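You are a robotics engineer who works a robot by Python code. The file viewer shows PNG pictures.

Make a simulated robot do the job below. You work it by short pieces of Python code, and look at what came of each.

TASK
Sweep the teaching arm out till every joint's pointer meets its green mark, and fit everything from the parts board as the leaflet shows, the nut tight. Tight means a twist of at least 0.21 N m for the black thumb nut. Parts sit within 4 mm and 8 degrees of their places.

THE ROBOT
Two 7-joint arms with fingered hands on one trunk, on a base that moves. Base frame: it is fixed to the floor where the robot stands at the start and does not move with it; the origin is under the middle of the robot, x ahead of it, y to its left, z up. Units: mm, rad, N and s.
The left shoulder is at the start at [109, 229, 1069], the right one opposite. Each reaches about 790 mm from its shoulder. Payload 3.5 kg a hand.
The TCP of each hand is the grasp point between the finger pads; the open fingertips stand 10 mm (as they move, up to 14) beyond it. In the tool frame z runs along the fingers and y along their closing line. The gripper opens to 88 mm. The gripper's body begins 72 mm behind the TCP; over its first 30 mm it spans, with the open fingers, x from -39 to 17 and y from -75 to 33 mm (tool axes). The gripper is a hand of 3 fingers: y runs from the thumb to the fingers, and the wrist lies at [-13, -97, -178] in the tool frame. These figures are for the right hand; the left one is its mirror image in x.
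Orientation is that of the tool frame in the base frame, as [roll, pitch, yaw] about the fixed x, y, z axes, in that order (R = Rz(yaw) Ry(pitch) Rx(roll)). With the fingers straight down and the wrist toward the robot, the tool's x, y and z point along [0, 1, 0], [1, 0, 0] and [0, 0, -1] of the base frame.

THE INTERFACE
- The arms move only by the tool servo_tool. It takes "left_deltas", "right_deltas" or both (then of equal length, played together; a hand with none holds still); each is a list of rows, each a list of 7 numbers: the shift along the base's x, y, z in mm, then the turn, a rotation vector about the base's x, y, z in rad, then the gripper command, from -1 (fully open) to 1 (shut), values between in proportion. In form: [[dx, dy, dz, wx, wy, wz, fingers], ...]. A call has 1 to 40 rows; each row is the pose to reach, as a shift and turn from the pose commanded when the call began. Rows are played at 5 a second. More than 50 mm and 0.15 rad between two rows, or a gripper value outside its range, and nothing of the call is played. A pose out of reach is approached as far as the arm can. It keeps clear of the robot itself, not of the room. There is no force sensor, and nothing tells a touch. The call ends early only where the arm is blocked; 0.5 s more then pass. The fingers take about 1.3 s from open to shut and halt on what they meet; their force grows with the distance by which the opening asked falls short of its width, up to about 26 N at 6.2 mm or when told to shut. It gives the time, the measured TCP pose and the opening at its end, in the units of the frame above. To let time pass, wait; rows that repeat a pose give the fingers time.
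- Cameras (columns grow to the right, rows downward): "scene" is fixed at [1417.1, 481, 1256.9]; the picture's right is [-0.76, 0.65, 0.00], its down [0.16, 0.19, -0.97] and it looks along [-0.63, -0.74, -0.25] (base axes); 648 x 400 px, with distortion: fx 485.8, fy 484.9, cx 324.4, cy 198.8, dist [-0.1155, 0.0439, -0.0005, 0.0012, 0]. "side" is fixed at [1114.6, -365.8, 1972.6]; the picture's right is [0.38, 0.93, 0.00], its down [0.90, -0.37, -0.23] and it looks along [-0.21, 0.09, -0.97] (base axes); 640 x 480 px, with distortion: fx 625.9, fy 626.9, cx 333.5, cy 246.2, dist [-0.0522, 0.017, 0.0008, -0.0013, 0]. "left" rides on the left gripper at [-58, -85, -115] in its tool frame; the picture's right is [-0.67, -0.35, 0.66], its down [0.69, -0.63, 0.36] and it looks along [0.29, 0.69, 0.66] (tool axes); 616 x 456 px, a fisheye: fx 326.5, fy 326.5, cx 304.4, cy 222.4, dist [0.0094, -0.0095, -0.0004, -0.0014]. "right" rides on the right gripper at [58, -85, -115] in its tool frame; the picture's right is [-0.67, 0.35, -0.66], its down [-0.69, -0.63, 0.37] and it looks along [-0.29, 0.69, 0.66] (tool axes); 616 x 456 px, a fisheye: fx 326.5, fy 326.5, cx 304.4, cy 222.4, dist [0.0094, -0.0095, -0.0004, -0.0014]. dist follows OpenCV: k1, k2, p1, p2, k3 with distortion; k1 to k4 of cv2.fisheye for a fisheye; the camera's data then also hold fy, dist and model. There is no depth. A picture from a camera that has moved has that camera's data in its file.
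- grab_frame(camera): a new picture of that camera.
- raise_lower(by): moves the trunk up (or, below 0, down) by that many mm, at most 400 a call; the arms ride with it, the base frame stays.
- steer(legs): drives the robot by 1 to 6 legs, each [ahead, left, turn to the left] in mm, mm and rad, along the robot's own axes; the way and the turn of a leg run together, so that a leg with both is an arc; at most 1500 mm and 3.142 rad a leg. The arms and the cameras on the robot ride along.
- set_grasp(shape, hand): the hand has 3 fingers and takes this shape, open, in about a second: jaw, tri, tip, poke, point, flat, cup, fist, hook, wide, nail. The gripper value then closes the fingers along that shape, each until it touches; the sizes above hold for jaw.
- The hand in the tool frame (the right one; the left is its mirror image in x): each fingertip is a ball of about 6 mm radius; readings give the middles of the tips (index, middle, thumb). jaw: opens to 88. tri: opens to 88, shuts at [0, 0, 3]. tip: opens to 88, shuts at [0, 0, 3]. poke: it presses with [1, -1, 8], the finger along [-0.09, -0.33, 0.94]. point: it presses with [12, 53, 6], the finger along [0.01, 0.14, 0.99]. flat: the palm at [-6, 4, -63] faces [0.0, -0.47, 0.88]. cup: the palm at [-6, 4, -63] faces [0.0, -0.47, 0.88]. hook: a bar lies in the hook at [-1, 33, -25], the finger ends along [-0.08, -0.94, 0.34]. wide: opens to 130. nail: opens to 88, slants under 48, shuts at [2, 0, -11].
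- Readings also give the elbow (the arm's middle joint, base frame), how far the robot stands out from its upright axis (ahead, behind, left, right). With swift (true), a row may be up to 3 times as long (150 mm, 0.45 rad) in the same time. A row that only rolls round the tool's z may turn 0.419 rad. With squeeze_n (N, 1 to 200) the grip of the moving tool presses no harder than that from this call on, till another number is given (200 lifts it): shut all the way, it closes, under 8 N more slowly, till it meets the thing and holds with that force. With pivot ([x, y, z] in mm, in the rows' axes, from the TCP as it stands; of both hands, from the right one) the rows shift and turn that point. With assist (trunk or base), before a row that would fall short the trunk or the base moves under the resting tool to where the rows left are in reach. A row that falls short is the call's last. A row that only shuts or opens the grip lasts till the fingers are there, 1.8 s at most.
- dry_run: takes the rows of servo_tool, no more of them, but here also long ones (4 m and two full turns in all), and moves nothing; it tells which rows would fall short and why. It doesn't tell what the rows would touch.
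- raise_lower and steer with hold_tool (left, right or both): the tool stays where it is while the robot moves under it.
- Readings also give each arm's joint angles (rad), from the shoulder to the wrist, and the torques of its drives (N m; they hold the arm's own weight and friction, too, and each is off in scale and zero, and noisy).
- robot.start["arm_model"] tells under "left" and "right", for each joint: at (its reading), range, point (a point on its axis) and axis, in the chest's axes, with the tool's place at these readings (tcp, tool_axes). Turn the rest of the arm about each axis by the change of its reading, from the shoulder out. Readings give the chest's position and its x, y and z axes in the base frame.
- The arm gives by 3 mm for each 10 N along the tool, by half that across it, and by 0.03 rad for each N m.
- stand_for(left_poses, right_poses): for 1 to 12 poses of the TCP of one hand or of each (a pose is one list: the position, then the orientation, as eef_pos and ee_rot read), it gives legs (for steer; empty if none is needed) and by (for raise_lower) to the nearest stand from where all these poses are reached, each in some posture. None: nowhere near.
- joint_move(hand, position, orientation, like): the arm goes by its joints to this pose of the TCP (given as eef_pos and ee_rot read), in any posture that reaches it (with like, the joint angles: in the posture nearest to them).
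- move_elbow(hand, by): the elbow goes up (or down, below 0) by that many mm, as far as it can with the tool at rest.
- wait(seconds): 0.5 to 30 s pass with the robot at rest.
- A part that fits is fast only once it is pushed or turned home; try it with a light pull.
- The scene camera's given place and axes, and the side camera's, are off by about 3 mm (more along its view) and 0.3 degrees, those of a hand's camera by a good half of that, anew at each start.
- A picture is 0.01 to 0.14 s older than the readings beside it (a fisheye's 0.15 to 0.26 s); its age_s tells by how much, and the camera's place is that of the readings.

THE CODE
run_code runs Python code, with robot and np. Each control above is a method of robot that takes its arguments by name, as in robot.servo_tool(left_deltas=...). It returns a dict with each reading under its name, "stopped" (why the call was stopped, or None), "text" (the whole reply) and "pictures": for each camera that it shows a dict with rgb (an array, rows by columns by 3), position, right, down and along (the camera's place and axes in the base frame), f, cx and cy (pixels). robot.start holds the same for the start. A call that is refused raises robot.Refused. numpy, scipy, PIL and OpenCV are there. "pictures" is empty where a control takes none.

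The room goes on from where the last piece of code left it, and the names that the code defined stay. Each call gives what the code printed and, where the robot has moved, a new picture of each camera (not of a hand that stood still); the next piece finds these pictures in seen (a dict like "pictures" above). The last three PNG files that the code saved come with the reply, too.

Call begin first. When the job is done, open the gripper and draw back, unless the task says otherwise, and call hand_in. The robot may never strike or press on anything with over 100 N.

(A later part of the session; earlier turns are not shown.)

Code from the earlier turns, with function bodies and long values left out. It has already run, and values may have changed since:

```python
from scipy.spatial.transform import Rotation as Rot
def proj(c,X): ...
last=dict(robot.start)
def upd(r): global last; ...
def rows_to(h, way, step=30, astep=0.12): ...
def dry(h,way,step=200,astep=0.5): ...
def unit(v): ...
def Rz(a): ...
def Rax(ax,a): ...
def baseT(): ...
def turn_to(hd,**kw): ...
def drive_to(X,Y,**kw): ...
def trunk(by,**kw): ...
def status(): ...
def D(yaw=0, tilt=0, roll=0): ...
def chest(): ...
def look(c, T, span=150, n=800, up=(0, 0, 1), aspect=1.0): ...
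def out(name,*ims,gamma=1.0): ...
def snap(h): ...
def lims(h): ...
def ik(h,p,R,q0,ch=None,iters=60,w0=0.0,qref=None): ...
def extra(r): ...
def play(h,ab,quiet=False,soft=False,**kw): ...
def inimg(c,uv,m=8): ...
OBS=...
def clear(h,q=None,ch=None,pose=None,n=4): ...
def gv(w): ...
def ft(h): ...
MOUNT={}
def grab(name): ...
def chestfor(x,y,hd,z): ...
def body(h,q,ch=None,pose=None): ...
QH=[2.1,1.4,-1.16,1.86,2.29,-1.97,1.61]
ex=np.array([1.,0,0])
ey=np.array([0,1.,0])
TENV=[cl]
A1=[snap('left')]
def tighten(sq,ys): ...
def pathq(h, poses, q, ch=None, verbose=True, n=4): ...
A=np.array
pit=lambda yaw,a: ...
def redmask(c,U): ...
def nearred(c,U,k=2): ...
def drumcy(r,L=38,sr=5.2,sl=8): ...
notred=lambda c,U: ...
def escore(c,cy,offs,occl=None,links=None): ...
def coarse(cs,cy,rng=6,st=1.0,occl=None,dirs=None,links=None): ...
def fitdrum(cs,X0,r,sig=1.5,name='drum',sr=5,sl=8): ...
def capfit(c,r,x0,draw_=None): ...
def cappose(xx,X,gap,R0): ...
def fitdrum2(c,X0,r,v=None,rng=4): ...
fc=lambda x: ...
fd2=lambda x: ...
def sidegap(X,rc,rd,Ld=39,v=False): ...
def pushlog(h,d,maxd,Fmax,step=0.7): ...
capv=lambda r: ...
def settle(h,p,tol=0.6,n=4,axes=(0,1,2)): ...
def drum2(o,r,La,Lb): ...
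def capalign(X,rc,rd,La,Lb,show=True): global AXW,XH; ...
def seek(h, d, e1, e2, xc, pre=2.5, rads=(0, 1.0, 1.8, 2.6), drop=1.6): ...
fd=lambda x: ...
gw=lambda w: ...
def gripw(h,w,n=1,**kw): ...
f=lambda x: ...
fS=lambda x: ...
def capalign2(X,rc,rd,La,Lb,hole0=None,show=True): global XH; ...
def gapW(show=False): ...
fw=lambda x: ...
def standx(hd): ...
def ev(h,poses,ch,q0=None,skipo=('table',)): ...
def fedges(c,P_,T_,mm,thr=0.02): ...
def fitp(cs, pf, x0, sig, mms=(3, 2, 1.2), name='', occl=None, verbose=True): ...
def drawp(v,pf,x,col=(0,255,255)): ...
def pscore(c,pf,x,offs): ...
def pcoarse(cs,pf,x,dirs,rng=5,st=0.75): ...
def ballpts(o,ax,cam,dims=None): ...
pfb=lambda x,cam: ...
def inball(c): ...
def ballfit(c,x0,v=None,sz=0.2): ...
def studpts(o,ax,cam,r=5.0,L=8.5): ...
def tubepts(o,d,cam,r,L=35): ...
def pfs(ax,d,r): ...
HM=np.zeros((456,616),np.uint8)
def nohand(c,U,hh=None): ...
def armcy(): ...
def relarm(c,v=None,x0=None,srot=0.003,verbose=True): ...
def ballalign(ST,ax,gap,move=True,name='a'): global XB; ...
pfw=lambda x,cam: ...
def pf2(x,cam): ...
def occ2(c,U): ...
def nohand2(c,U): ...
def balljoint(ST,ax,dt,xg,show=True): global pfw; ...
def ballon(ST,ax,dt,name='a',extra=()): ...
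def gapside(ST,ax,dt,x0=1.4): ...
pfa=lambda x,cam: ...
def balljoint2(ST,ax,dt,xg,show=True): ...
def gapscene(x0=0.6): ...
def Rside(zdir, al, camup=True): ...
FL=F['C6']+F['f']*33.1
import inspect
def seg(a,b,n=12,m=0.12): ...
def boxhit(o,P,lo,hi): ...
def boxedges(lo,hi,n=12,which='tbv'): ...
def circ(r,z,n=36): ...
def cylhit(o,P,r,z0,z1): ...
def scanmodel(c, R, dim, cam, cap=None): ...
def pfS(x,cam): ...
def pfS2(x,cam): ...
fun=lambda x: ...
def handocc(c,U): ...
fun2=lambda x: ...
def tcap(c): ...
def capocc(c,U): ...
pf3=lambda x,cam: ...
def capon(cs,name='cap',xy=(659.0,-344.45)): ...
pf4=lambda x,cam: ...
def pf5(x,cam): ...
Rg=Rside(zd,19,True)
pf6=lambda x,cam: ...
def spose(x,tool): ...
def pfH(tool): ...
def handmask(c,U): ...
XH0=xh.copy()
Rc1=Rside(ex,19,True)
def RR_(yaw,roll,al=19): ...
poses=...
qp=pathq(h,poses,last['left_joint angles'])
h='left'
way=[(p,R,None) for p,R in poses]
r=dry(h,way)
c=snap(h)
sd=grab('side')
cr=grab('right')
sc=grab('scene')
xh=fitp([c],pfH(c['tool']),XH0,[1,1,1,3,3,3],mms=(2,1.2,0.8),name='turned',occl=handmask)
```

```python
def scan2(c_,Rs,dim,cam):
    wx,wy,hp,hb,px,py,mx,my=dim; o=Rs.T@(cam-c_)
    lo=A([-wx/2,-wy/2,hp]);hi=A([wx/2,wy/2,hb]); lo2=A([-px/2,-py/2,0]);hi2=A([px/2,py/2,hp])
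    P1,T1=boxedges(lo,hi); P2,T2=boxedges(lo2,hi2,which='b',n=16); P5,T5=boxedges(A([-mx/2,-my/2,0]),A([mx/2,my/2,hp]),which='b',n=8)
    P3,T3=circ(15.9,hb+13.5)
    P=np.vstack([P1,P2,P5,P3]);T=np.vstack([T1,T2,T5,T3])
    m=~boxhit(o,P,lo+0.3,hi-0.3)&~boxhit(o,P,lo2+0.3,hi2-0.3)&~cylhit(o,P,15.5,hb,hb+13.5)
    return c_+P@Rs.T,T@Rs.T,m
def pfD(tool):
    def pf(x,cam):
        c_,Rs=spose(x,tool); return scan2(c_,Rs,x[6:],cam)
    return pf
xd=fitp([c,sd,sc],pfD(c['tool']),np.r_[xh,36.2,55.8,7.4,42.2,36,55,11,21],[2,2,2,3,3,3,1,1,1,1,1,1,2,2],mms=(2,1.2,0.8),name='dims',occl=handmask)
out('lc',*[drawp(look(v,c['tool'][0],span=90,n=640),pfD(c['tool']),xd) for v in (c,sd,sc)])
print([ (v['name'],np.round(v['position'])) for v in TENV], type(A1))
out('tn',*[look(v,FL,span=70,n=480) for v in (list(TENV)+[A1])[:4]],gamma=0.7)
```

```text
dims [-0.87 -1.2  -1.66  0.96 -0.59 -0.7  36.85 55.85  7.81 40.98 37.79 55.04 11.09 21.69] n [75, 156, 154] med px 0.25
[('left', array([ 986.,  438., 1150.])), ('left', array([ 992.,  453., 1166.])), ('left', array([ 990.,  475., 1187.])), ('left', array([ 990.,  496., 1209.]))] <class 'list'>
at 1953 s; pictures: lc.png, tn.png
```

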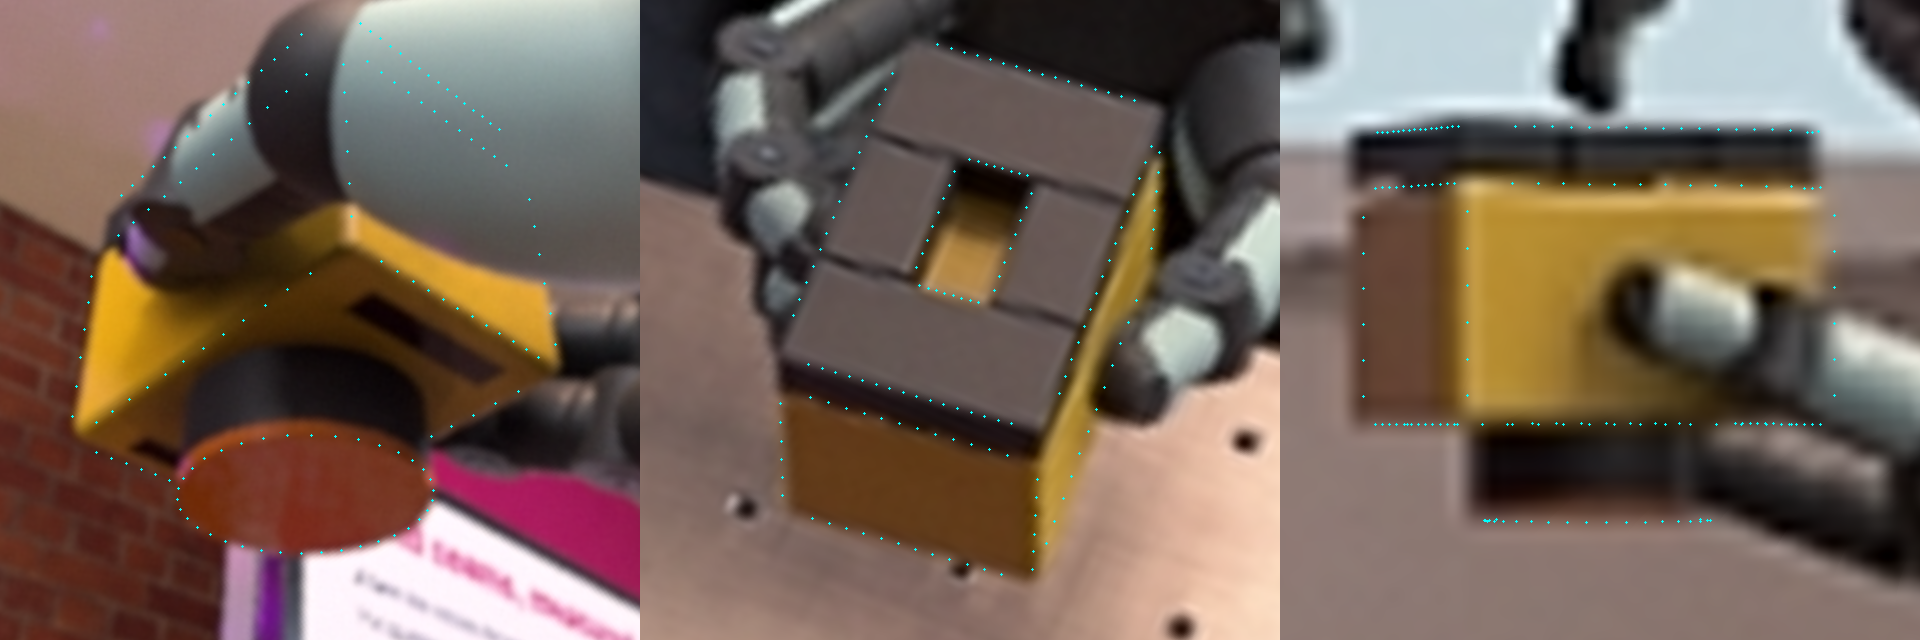

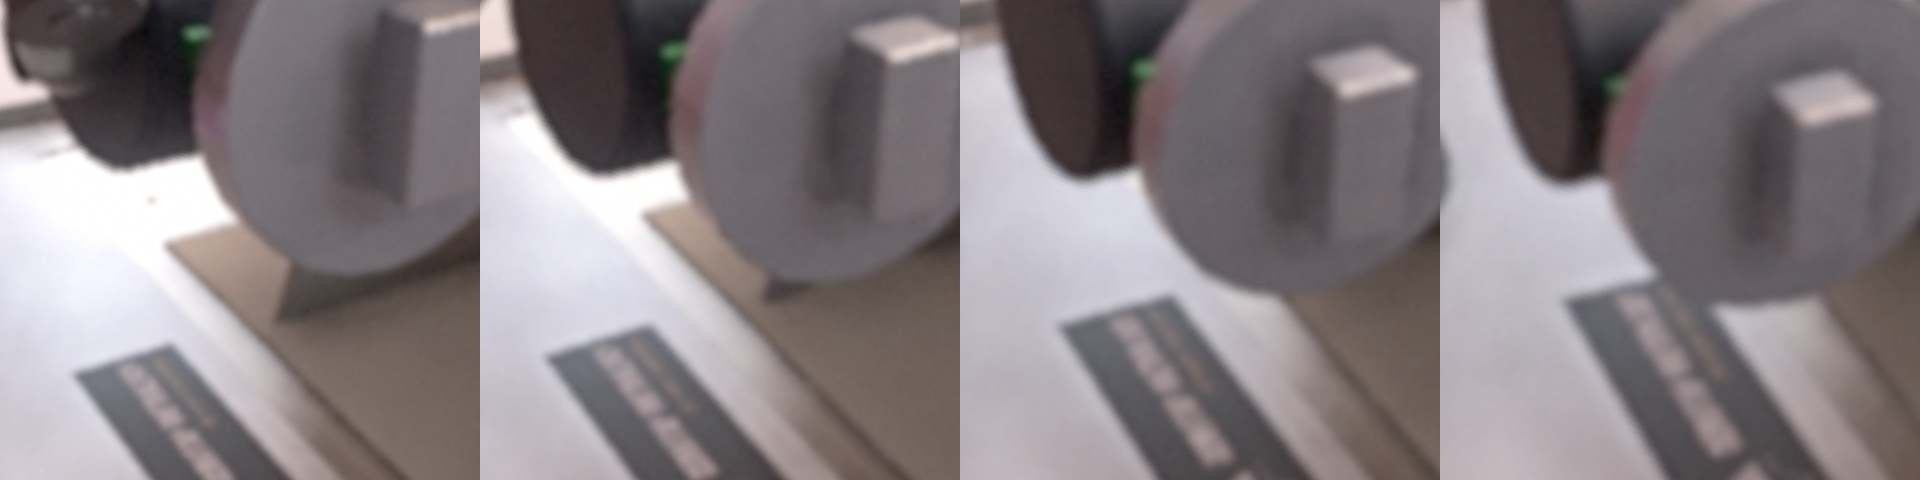

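```python
DIM2=xd[6:].copy(); XH1=xd[:6].copy()
trunk(1290-chest()[0][2])
status()
print(list(OBS))
for x,y,hd in [(130,-276,0),(130,0,0),(130,300,0),(130,600,0),(130,1000,0),(130,1000,-45),(130,1000,-90),(500,1130,-90),(865,1100,-90),(883,890,-90)]:
    ch=chestfor(x,y,hd,1290); print((x,y,hd),clear('left',ch=ch,n=2),clear('right',ch=ch,n=2))
```

```text
chest [ 196.43 -276.9  1291.7 ] [-366.0, 88.0]
left [ 759.34 -181.21 1378.9 ] w 29.9 jaw elbow [ 468.98  168.87 1264.4 ] q [1.091, 1.049, -0.812, 2.114, 0.014, -0.63, -0.061]
right [ 651.4  -489.75 1435.8 ] w 46.5 jaw elbow [ 393.49 -720.39 1483.1 ] q [2.11, 1.372, -1.251, 1.836, 2.246, -1.887, 1.56]
base [ 211.39 -276.49    0.19] chest [ 196.43 -276.9  1291.7 ] [-366.0, 88.0]
['leaflet', 'sup1', 'sup2', 'table', 'fixture', 'pendant', 'desk', 'tarm', 'tees']
(130, -276, 0) [(201, 'cam', 'leaflet'), (250, 'cam', 'sup1')] [(370, 'fingers', 'fixture'), (399, 'thumb', 'fixture')]
(130, 0, 0) [(181, 'cam', 'leaflet'), (202, 'cam', 'sup1')] [(370, 'fingers', 'leaflet'), (397, 'thumb', 'leaflet')]
(130, 300, 0) [(188, 'cam', 'leaflet'), (223, 'fingers', 'leaflet')] [(306, 'fingers', 'leaflet'), (338, 'thumb', 'leaflet')]
(130, 600, 0) [(302, 'cam', 'pendant'), (317, 'fore', 'pendant')] [(306, 'fingers', 'leaflet'), (338, 'thumb', 'leaflet')]
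(130, 1000, 0) [(456, 'palm', 'pendant'), (468, 'fingers', 'pendant')] [(465, 'fingers', 'pendant'), (465, 'thumb', 'pendant')]
(130, 1000, -45) [(302, 'cam', 'pendant'), (329, 'fore', 'pendant')] [(504, 'fingers', 'sup2'), (514, 'fingers', 'leaflet')]
(130, 1000, -90) [(252, 'upper', 'pendant'), (259, 'fore', 'pendant')] [(697, 'upper', 'pendant'), (772, 'fingers', 'pendant')]
(500, 1130, -90) [(265, 'cam', 'leaflet'), (293, 'thumb', 'leaflet')] [(479, 'upper', 'pendant'), (528, 'fingers', 'pendant')]
(865, 1100, -90) [(312, 'fingers', 'leaflet'), (316, 'fingers', 'tarm')] [(351, 'fingers', 'leaflet'), (388, 'upper', 'pendant')]
(883, 890, -90) [(179, 'cam', 'tarm'), (179, 'fingers', 'tarm')] [(279, 'fingers', 'leaflet'), (285, 'thumb', 'leaflet')]
at 1954 s; pictures: scene, right, left, side
```

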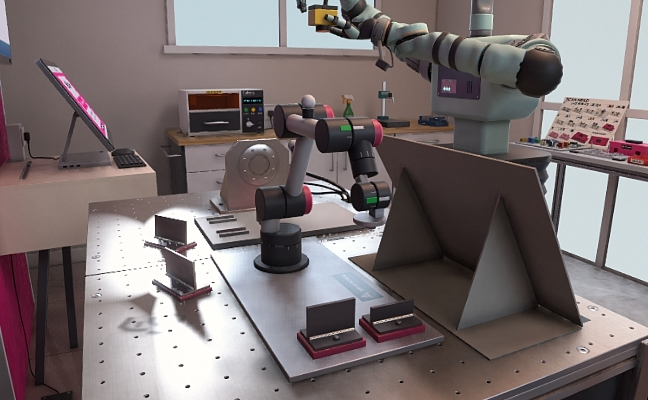

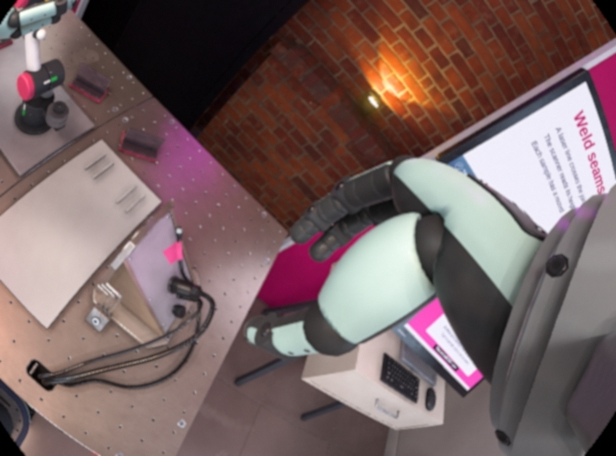

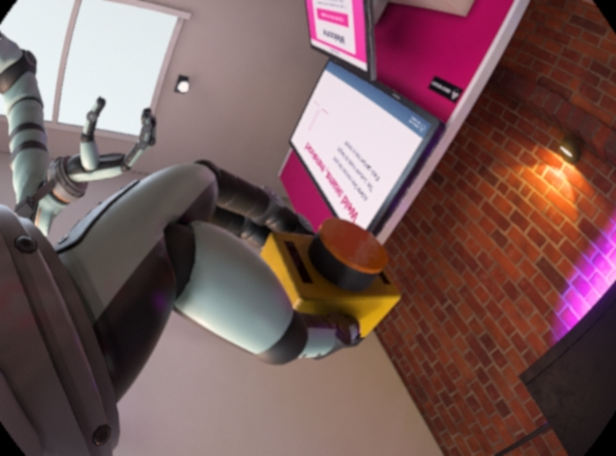

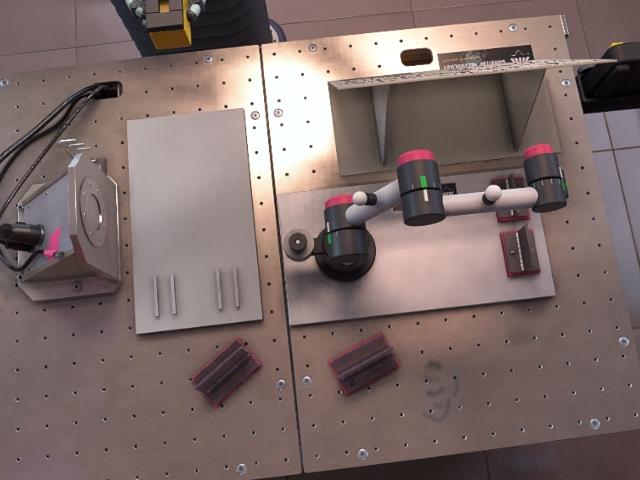

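```python
r=upd(robot.move_elbow(hand='left',by=140)); print(extra(r)); status()
print('scene cam T',sc['position'])
y0=baseT()[1]; drive_to(130,y0); drive_to(120,(1000+y0)/2); drive_to(130,1000); turn_to(-90)
status(); ft('left')
```

```text
[]
left [ 758.87 -181.75 1378.7 ] w 29.9 jaw elbow [ 456.34  164.33 1401.4 ] q [1.709, 1.23, -1.592, 2.131, -0.349, -0.853, 0.789]
right [ 651.16 -490.03 1436.3 ] w 46.5 jaw elbow [ 394.34 -722.64 1485.1 ] q [2.108, 1.372, -1.244, 1.834, 2.25, -1.892, 1.564]
base [ 211.41 -276.58    0.19] chest [ 196.85 -277.3  1291.8 ] [-366.0, 88.0]
scene cam T [1228.48  849.24 1255.52]
base [ 136.96 -277.3     0.08]
base [120.73 366.98   0.31]
base [130.6  994.05  -0.5 ]
base [132.81 991.04 -91.14]
left [ 216.71  449.1  1379.8 ] w 29.7 jaw elbow [ 569.32  747.35 1399.7 ] q [1.71, 1.232, -1.59, 2.135, -0.339, -0.85, 0.784]
right [ -89.11  564.27 1437.4 ] w 46.5 jaw elbow [-313.85  823.74 1480.4 ] q [2.11, 1.37, -1.246, 1.833, 2.255, -1.895, 1.564]
base [132.81 991.04 -91.14] chest [ 133.12 1014.42 1291.3 ] [-366.0, 89.0]
left tips [[-5.3, 20.8, 3.4], [10.5, 22.4, 4.2], [0.4, -23.2, 1.4]] w 29.7 tq [15.21, 4.06, 5.3, -1.97, -0.3, -0.43, -0.03]
at 1969 s; pictures: scene, right, left, side
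```

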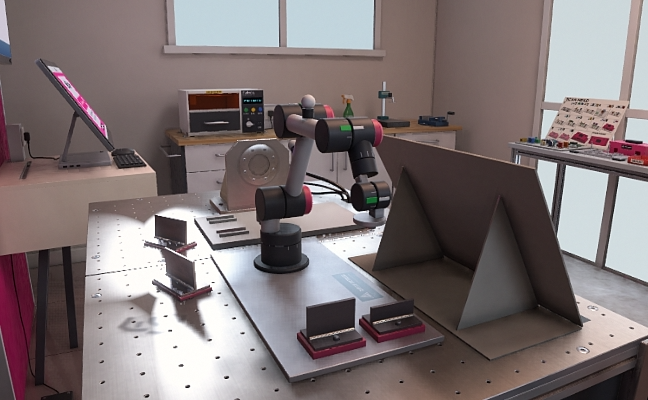

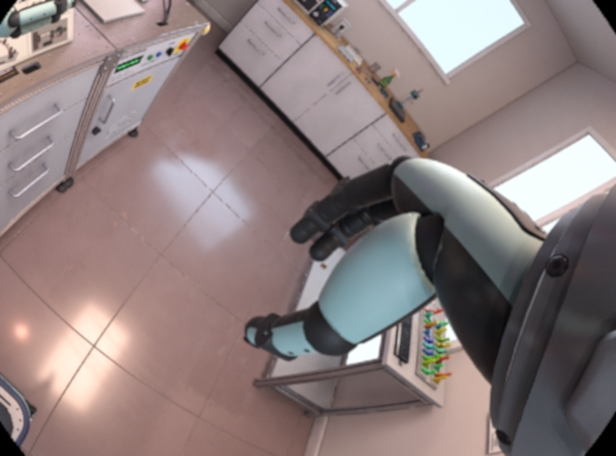

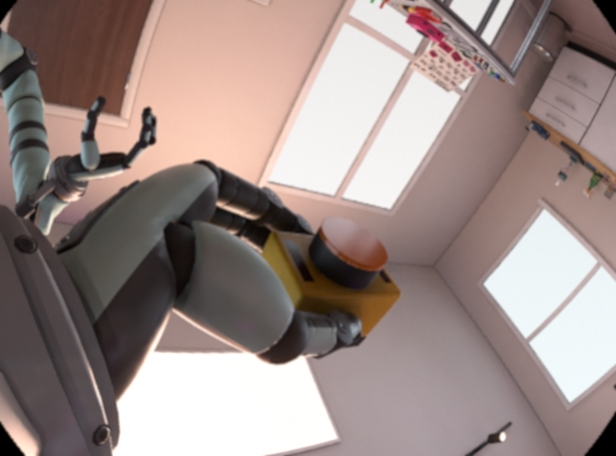

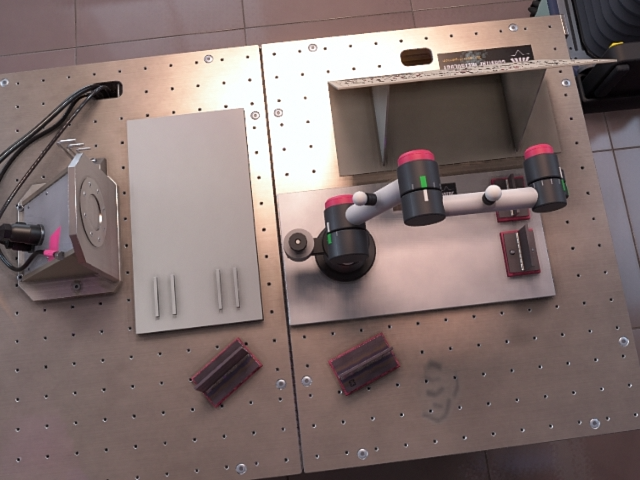

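```python
drive_to(500,1130); drive_to(865,1100); 
if abs(baseT()[2]+90)>0.7: turn_to(-90)
drive_to(883,890)
status(); ft('left')
h='left'; c=snap(h)
xh=fitp([c],pfD(c['tool']),np.r_[XH1,DIM2],[1,1,1,3,3,3]+[0.001]*8,mms=(2,1.2,0.8),name='now',occl=handmask)
```

```text
base [ 504.28 1138.7   -90.56]
base [ 865.05 1090.54  -90.74]
base [ 863.1  1094.46  -90.11]
base [884.88 896.35 -90.28]
left [ 977.28  346.85 1378.2 ] w 30.0 jaw elbow [1323.12  648.79 1401.7 ] q [1.71, 1.232, -1.59, 2.133, -0.34, -0.85, 0.784]
right [ 670.75  456.09 1436.2 ] w 46.5 jaw elbow [ 441.37  717.99 1480.8 ] q [2.11, 1.368, -1.246, 1.831, 2.255, -1.895, 1.564]
base [884.88 896.35 -90.28] chest [ 885.24  910.07 1290.7 ] [-366.0, 89.0]
left tips [[-5.3, 20.8, 3.4], [9.9, 21.3, 1.9], [-1.3, -23.2, 1.8]] w 30.0 tq [15.64, 4.13, 5.05, -2.2, -0.22, -0.56, -0.06]
now [-0.8   1.37 -0.14  1.59 -1.4   3.01 36.85 55.85  7.81 40.98 37.79 55.04 11.09 21.69] n [75] med px 0.24
at 1979 s; pictures: scene, right, left, side
```

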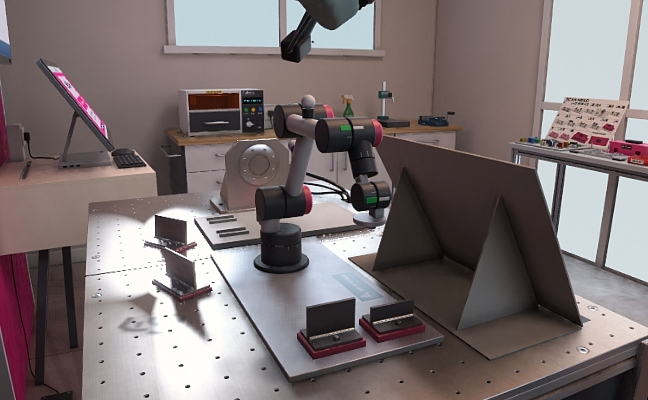

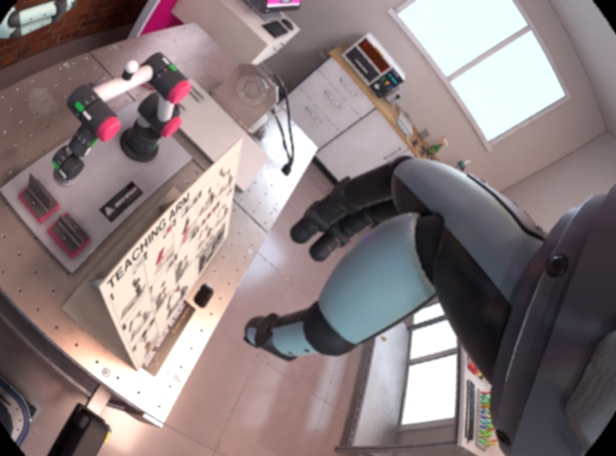

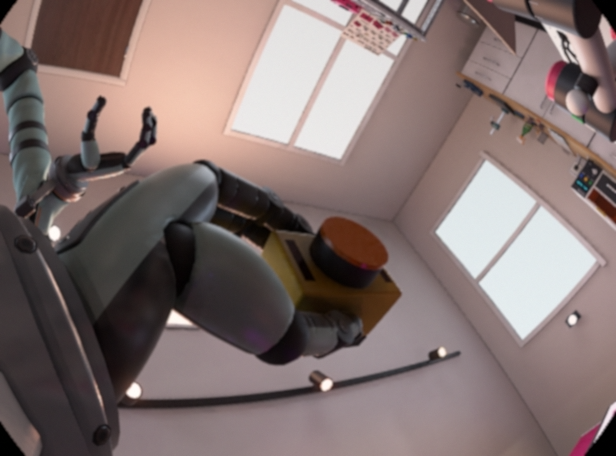

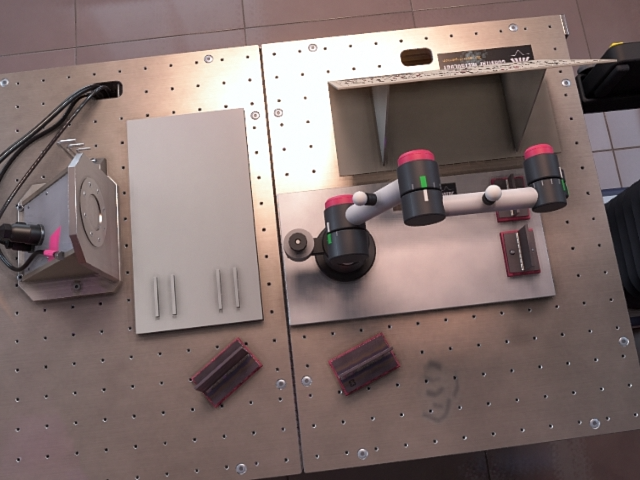

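```python
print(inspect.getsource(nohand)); print(type(HM), getattr(HM,'shape',None), HM.keys() if isinstance(HM,dict) else '')
cr=grab('right'); FL=A([912.5,307,1066.])
Rf=Rside(-ey,-19,False); CH=chestfor(884.9,896.3,-90.3,1260)
qL=pathq('left',[(A([960,440,1250]),Rf),(A([930,400,1100]),Rf),(A([914,370,1022]),Rf),(A([914,309,1030]),Rf)],last['left_joint angles'],CH)
BL=body('left',qL,CH)
def bdist(B1,B2):
    return min((float(np.linalg.norm(P1[:,None]-P2[None],axis=-1).min()-r1-r2),k1,k2) for k1,(P1,r1) in B1.items() for k2,(P2,r2) in B2.items())
def camat(h,p,R):
    d=dict(cr); d['position']=p+R@MOUNT[h][0]; d['right'],d['down'],d['along']=(R@MOUNT[h][1]).T; d['tool']=(p,R); return d
def los(o,X,B):
    t=np.linspace(0,0.88,25)[:,None]; L=o+(X-o)*t
    return min(float(np.linalg.norm(L[:,None]-P[None],axis=-1).min()-r) for k,(P,r) in B.items())
h='right'; res=[]
box=[FL+A([a,b,c_]) for a in(-22,22) for b in(-30,30) for c_ in(-45,15)]
import itertools,time; t=time.time()
for az,dist,zc in itertools.product((180,160,140,120,100),(140,170),(1062,)):
    o=FL+dist*A([np.cos(np.radians(az)),np.sin(np.radians(az)),0]); o[2]=zc; best=[]
    for yaw,tilt,roll in itertools.product(range(-150,60,15),(0,20,40,60,80,100),(-40,-20,0,20,40)):
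        R=D(yaw,tilt,roll); p=o-R@MOUNT[h][0]; c_=camat(h,p,R)
        if (FL-o)@c_['along']<0.72*dist: continue
        U=proj(c_,A(box))
        if not inimg(c_,U,10).all() or not nohand(c_,U).all(): continue
        B={k:v for k,v in body(h,QH,CH,(p,R)).items() if k not in('upper','fore','wrist')}
        cl=min(float(f(P_).min()-r) for k,(P_,r) in B.items() for o_,f in OBS.items()); 
        if cl<25: continue
        cl=min(cl,bdist(B,BL)[0])
        if cl<25: continue
        best.append((cl,yaw,tilt,roll,p,R))
    best.sort(key=lambda b:-b[0]); k=0
    for cl,yaw,tilt,roll,p,R in best[:25]:
        q,e,pts=ik(h,p,R,QH,CH,50,1.0); L=lims(h); mm=np.minimum(q-L[:,0],L[:,1]-q).min()
        if e>1 or mm<0.25: continue
        c2=clear(h,q,CH,n=1)[0]; bd=bdist(body(h,q,CH),BL)
        if c2[0]<25 or bd[0]<30: continue
        print(az,dist,(yaw,tilt,roll),p.round(),'m',round(mm,2),c2,round(bd[0]),'los',round(los(o,FL,BL))); res.append((az,dist,p,R,q)); k+=1
        if k>=2: break
print(time.time()-t)
```

```text
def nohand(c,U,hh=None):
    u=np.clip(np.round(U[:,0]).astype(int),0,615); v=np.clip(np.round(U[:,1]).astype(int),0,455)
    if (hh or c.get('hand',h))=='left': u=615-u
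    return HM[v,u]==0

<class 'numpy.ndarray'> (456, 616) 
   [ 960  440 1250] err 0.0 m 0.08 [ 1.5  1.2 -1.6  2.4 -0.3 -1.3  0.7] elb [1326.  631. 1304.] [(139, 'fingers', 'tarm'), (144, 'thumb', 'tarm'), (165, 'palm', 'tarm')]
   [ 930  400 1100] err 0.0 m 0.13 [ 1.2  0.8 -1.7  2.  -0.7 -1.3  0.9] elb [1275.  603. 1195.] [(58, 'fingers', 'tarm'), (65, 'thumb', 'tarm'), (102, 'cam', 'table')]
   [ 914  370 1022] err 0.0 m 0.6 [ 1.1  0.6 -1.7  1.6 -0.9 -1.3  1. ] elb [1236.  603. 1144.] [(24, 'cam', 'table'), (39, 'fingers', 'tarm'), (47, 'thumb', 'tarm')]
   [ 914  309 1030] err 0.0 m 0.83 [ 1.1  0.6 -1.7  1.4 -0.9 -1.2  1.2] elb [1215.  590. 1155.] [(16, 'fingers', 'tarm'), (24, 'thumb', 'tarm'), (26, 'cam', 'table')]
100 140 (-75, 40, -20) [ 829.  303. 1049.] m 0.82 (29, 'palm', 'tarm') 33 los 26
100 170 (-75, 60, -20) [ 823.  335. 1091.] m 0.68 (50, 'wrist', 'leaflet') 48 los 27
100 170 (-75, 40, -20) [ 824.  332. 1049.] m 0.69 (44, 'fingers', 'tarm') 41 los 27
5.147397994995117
at 1979 s; pictures: none, as the robot has not moved
```

```python
h='right'; res2=[]; t=time.time()
for az,dist,zc in itertools.product((195,180,160,140,120),(130,180),(1062,1110,1160)):
    o=FL+dist*A([np.cos(np.radians(az)),np.sin(np.radians(az)),0]); o[2]=zc; best=[]; dd=np.linalg.norm(o-FL)
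    for yaw,tilt,roll in itertools.product(range(-150,90,15),(-20,0,20,40,60,80,100),(-60,-40,-20,0,20,40)):
        R=D(yaw,tilt,roll); p=o-R@MOUNT[h][0]
        if (FL-o)@(R@MOUNT[h][1][:,2])<0.65*dd: continue
        c_=camat(h,p,R); U=proj(c_,A(box))
        if not inimg(c_,U,4).all() or nohand(c_,U).mean()<0.85: continue
        B={k:v for k,v in body(h,QH,CH,(p,R)).items() if k not in('upper','fore','wrist')}
        B['wrist']=(np.linspace(p+R@[-13,-97,-178],p+R@[-13,-55,-122],6),42)
        cl=min(float(f(P_).min()-r) for k,(P_,r) in B.items() for o_,f in OBS.items()); 
        if cl<18: continue
        cl=min(cl,bdist(B,BL)[0])
        if cl<18: continue
        best.append((cl,yaw,tilt,roll,p,R))
    best.sort(key=lambda b:-b[0]); k=0
    for cl,yaw,tilt,roll,p,R in best[:25]:
        q,e,pts=ik(h,p,R,QH,CH,50,1.0); L=lims(h); mm=np.minimum(q-L[:,0],L[:,1]-q).min()
        if e>1 or mm<0.2: continue
        c2=clear(h,q,CH,n=1)[0]; bd=bdist(body(h,q,CH),BL)
        if c2[0]<18 or bd[0]<25: continue
        print(len(res2),az,dist,zc,(yaw,tilt,roll),p.round(),'m',round(mm,2),c2,round(bd[0]),'los',round(los(o,FL,BL))); res2.append((az,dist,p,R,q)); k+=1
        if k>=1: break
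    if k==0: print('   none',az,dist,zc,len(best))
print(time.time()-t)
```

```text
none 195 130 1062 0
   none 195 130 1110 0
   none 195 130 1160 1
   none 195 180 1062 0
   none 195 180 1110 0
   none 195 180 1160 0
   none 180 130 1062 0
   none 180 130 1110 0
   none 180 130 1160 0
   none 180 180 1062 0
   none 180 180 1110 0
   none 180 180 1160 0
   none 160 130 1062 0
   none 160 130 1110 0
0 160 130 1160 (75, -20, -40) [ 921.  381. 1083.] m 0.63 (19, 'thumb', 'tarm') 27 los 31
   none 160 180 1062 0
   none 160 180 1110 0
   none 160 180 1160 0
   none 140 130 1062 0
   none 140 130 1110 0
1 140 130 1160 (-45, 20, -20) [ 824.  246. 1106.] m 1.09 (21, 'wrist', 'leaflet') 93 los 32
   none 140 180 1062 0
   none 140 180 1110 0
   none 140 180 1160 0
   none 120 130 1062 1
   none 120 130 1110 0
2 120 130 1160 (-60, 20, -20) [ 821.  277. 1106.] m 0.9 (34, 'wrist', 'leaflet') 82 los 34
   none 120 180 1062 1
3 120 180 1110 (-45, -20, -40) [ 783.  335. 1033.] m 0.96 (30, 'wrist', 'leaflet') 30 los 30
4 120 180 1160 (30, -20, -60) [ 954.  390. 1124.] m 0.7 (47, 'thumb', 'tarm') 60 los 35
20.879488945007324
at 1979 s; pictures: none, as the robot has not moved
```

```python
trunk(1260-chest()[0][2])
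h='right'; CH=chest()
def vpose(az,dist,zc,ypr):
    o=FL+dist*A([np.cos(np.radians(az)),np.sin(np.radians(az)),0]); o[2]=zc; R=D(*ypr); return o-R@MOUNT['right'][0],R
VA=vpose(100,170,1062,(-75,60,-20)); VB=vpose(100,160,1030,(-75,65,-20)); VC=vpose(72,150,1030,(-100,65,-20))
ps=[(A([760,450,1300]),D(-85,25,-10)),(A([810,370,1170]),VA[1]),VA,VB,(VC[0]+[0,30,0],VC[1]),VC]
q=pathq(h,ps,last['right_joint angles'])
for p,R in (VA,VB,VC):
    c_=camat(h,p,R); print(p.round(),proj(c_,FL).round(),nohand(c_,proj(c_,A(box))).mean())
print(bdist(body('right',q),body('left',last['left_joint angles'])))
```

```text
chest [ 884.8   907.97 1260.5 ] [-335.0, 119.0]
   [ 760  450 1300] err 0.0 m 0.22 [ 2.   1.2 -1.4  2.3  1.6 -1.9  2.1] elb [ 480.  655. 1434.] [(137, 'thumb', 'leaflet'), (149, 'fingers', 'leaflet'), (206, 'palm', 'leaflet')]
   [ 810  370 1170] err 0.0 m 0.16 [ 1.5  0.8 -1.7  2.1  0.5 -2.2  2.5] elb [ 543.  570. 1286.] [(46, 'thumb', 'leaflet'), (62, 'wrist', 'leaflet'), (67, 'fingers', 'leaflet')]
   [ 823.  335. 1091.] err 0.0 m 0.45 [ 1.4  0.6 -1.7  1.8  0.3 -2.   2.5] elb [ 568.  565. 1229.] [(46, 'wrist', 'leaflet'), (53, 'fingers', 'tarm'), (56, 'thumb', 'leaflet')]
   [ 824.  328. 1070.] err 0.0 m 0.42 [ 1.3  0.6 -1.7  1.7  0.1 -2.   2.6] elb [ 574.  570. 1196.] [(51, 'fingers', 'tarm'), (57, 'wrist', 'leaflet'), (63, 'palm', 'tarm')]
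   [ 846.  381. 1070.] err 0.0 m 0.32 [ 1.   0.2 -1.3  1.6  0.2 -2.5  2.4] elb [ 647.  613. 1087.] [(47, 'fingers', 'tarm'), (64, 'palm', 'tarm'), (68, 'thumb', 'tarm')]
   [ 846.  351. 1070.] err 0.0 m 0.38 [ 1.   0.2 -1.3  1.5  0.1 -2.4  2.4] elb [ 653.  605. 1099.] [(36, 'fingers', 'tarm'), (53, 'palm', 'tarm'), (58, 'thumb', 'tarm')]
[ 823.  335. 1091.] [131. 165.] 1.0
[ 824.  328. 1070.] [162. 143.] 1.0
[ 846.  351. 1070.] [175. 155.] 1.0
(187.91290382362007, 'palm', 'palm')
at 1980 s; pictures: scene, right, left, side
```

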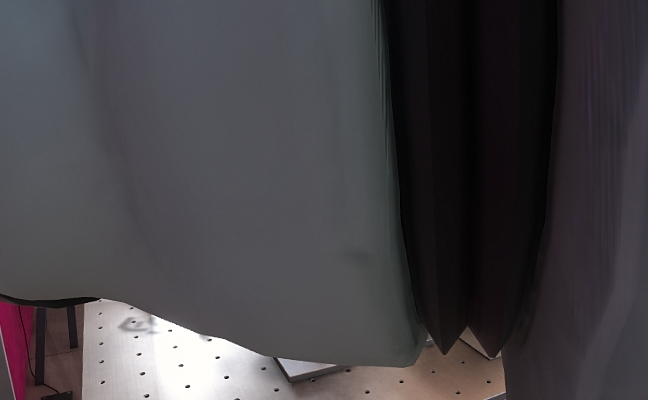

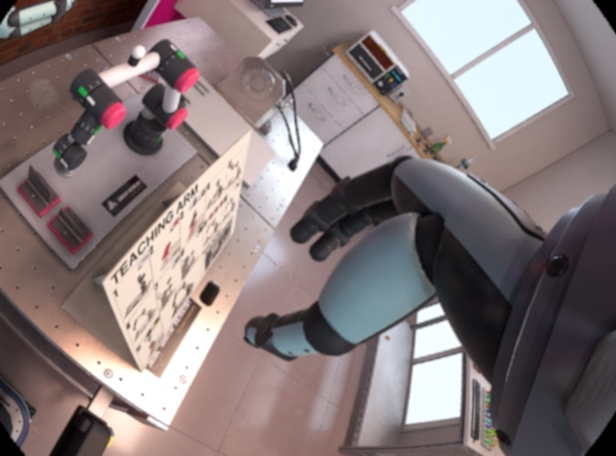

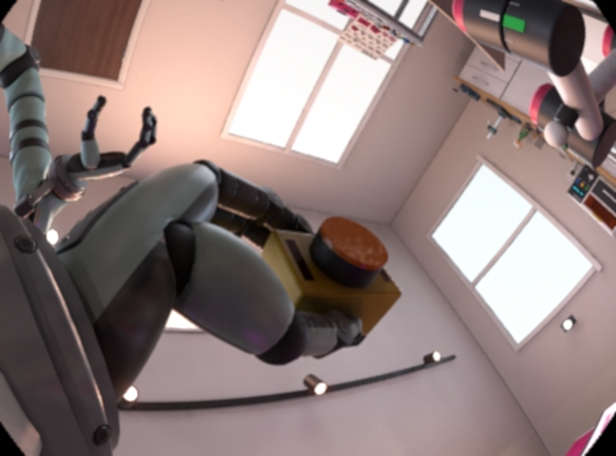

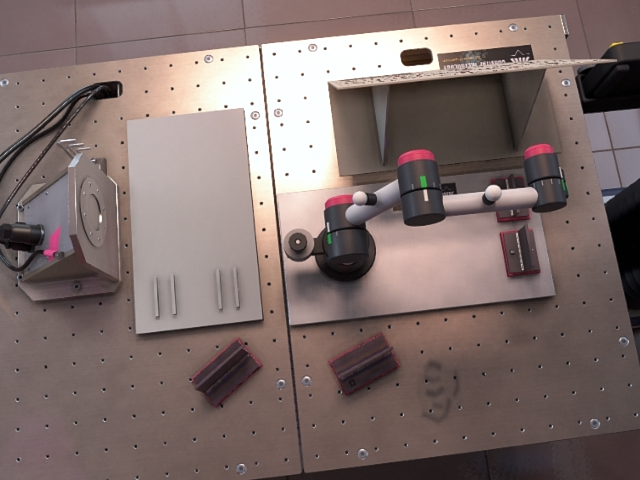

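```python
h='right'
way=[(ps[0][0],ps[0][1],gv(24)),(A([815,385,1175]),VA[1],None),(*VA,None)]
r=dry(h,way)
assert 'every row' in r['text']
play(h,rows_to(h,way[:2],30,0.12)); print(clear(h))
play(h,rows_to(h,way[2:],15,0.1)); print(clear(h))
T1=snap(h)
play(h,rows_to(h,[(*VB,None)],12,0.08)); print(clear(h)); T2=snap(h)
out('tn',look(T1,FL,span=110,n=800),look(T2,FL,span=110,n=800),gamma=0.75)
```

```text
every row is in reach
right fingertips at the last pose, as now bent (base frame): [[886.0, 77.0, 1114.0], [872.0, 82.0, 1117.0], [883.0, 108.0, 1064.0]]
right at [ 814.04  381.89 1175.9 ] err [-0.96 -3.11  0.9 ] rerr [ 0.29  0.05 -0.11] w 23.0 t 1982.9
[(59, 'thumb', 'leaflet'), (69, 'fingers', 'leaflet'), (79, 'wrist', 'leaflet'), (85, 'palm', 'leaflet')]
right at [ 823.21  332.52 1089.3 ] err [ 0.15 -2.32 -1.96] rerr [ 0.24  0.17 -0.28] w 23.0 t 1984.9
[(51, 'wrist', 'leaflet'), (52, 'fingers', 'tarm'), (64, 'thumb', 'tarm'), (66, 'palm', 'leaflet')]
right at [ 824.84  327.16 1069.3 ] err [ 0.83 -0.73 -0.25] rerr [ 0.19  0.04 -0.19] w 23.0 t 1986.3
[(49, 'fingers', 'tarm'), (61, 'thumb', 'tarm'), (62, 'palm', 'tarm'), (66, 'wrist', 'leaflet')]
at 1987 s; pictures: scene, right, side, tn.png
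```

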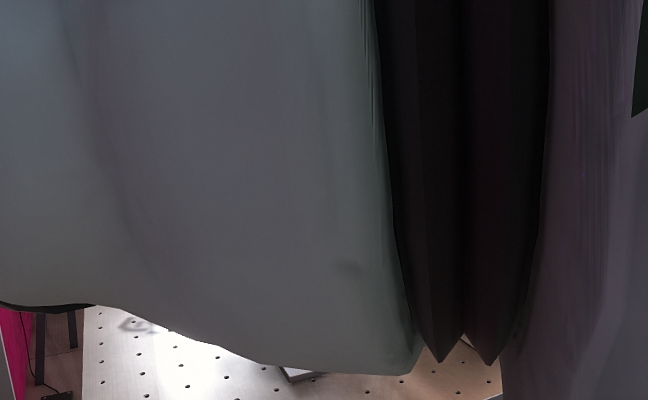

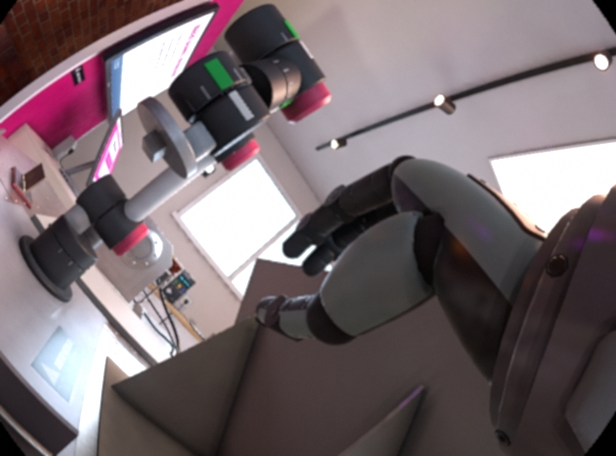

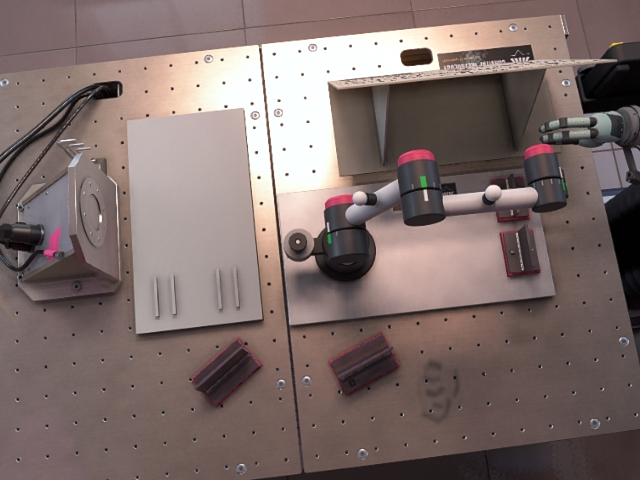

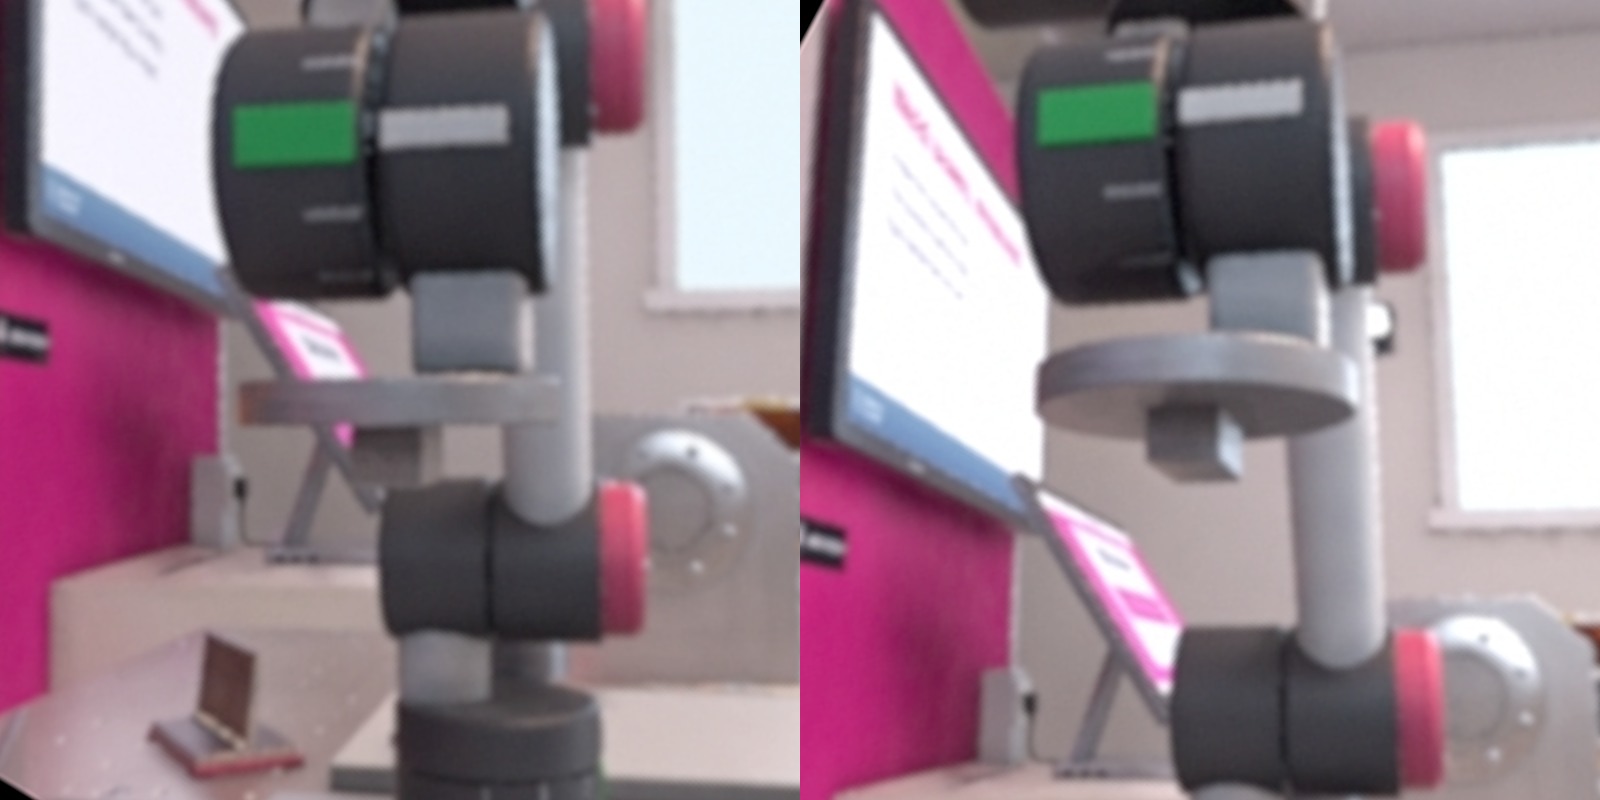

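```python
h='right'
VC=vpose(70,160,1015,(-100,70,-20))
pathq(h,[(VB[0]+[0,35,0],VB[1]),(VC[0]+[0,20,0],VC[1]),VC],last['right_joint angles'])
play(h,rows_to(h,[(VB[0]+[0,35,0],VB[1],None),(VC[0]+[0,20,0],VC[1],None),(*VC,None)],15,0.08)); print(clear(h)); T3=snap(h)
TR=[relarm(v) for v in (T1,T2,T3)]
def flange(x,cam,dims=None):
    # x: centre of the face, rotvec (deg), r, t, tenon wx, wy, h
    c_=x[:3]; R=Rot.from_rotvec(np.radians(x[3:6])).as_matrix(); r,t,wx,wy,hh=x[6:11] if dims is None else dims; o=R.T@(cam-c_)
    lo=A([-wx/2,-wy/2,-hh]); hi=A([wx/2,wy/2,0.])
    P1,T1_=boxedges(lo,hi,n=8); P2,T2_=circ(r,0,60); P3,T3_=circ(r,t,60)
    a=np.arctan2(o[1],o[0]); b=np.arccos(r/np.hypot(o[0],o[1])); S_=[seg([r*np.cos(a+s*b),r*np.sin(a+s*b),0],[r*np.cos(a+s*b),r*np.sin(a+s*b),t],6,0.2) for s in(1,-1)]
    P=np.vstack([P1,P2,P3,S_[0][0],S_[1][0]]); T=np.vstack([T1_,T2_,T3_,S_[0][1],S_[1][1]])
    m=~boxhit(o,P,lo+0.2,hi-0.2)&~cylhit(o,P,r,0,t)&~boxhit(o,P,A([-18,-8,t]),A([-2,8,30]))
    return c_+P@R.T,T@R.T,m
xf=fitp(TR,flange,[912.4,307,1065.5,-1.2,0,0,22,6,10,20,7],[2,2,2,2,2,2,.5,.5,1,1,1],mms=(2,1.2,0.8),name='flange')
out('tn',*[drawp(look(v,FL,span=60,n=640),flange,xf) for v in TR],gamma=0.75)
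```

```text
[ 824.  363. 1070.] err 0.0 m 0.37 [ 1.3  0.6 -1.7  1.9  0.2 -2.2  2.6] elb [ 567.  575. 1189.] [(54, 'fingers', 'tarm'), (69, 'palm', 'leaflet'), (69, 'thumb', 'tarm')]
   [ 855.  383. 1065.] err 0.0 m 0.31 [ 1.   0.2 -1.4  1.5  0.1 -2.6  2.5] elb [ 659.  616. 1082.] [(53, 'fingers', 'tarm'), (69, 'thumb', 'tarm'), (73, 'upper', 'pendant')]
   [ 855.  363. 1065.] err 0.0 m 0.36 [ 1.   0.2 -1.3  1.4  0.  -2.5  2.4] elb [ 663.  613. 1087.] [(38, 'fingers', 'tarm'), (54, 'thumb', 'tarm'), (65, 'palm', 'tarm')]
right at [ 855.42  361.44 1066.4 ] err [ 0.3  -1.52  1.86] rerr [ 0.3  -0.25 -0.02] w 23.0 t 1990.2
[(38, 'fingers', 'tarm'), (54, 'thumb', 'tarm'), (67, 'palm', 'tarm'), (81, 'upper', 'pendant')]
arm shift [-0.13 -0.58 -0.4  -0.   -0.   -0.  ] n [827] med px 0.27
arm shift [-0.08  0.28  0.43  0.   -0.    0.  ] n [790] med px 0.3
arm shift [ 0.66 -2.37 -1.99 -0.01  0.   -0.  ] n [705] med px 0.36
flange [ 912.47  309.02 1065.55   -0.91    0.21    0.15   21.58    5.66    9.12   19.68    7.68] n [47, 94, 147] med px 0.19
at 1991 s; pictures: scene, right, side, tn.png
```

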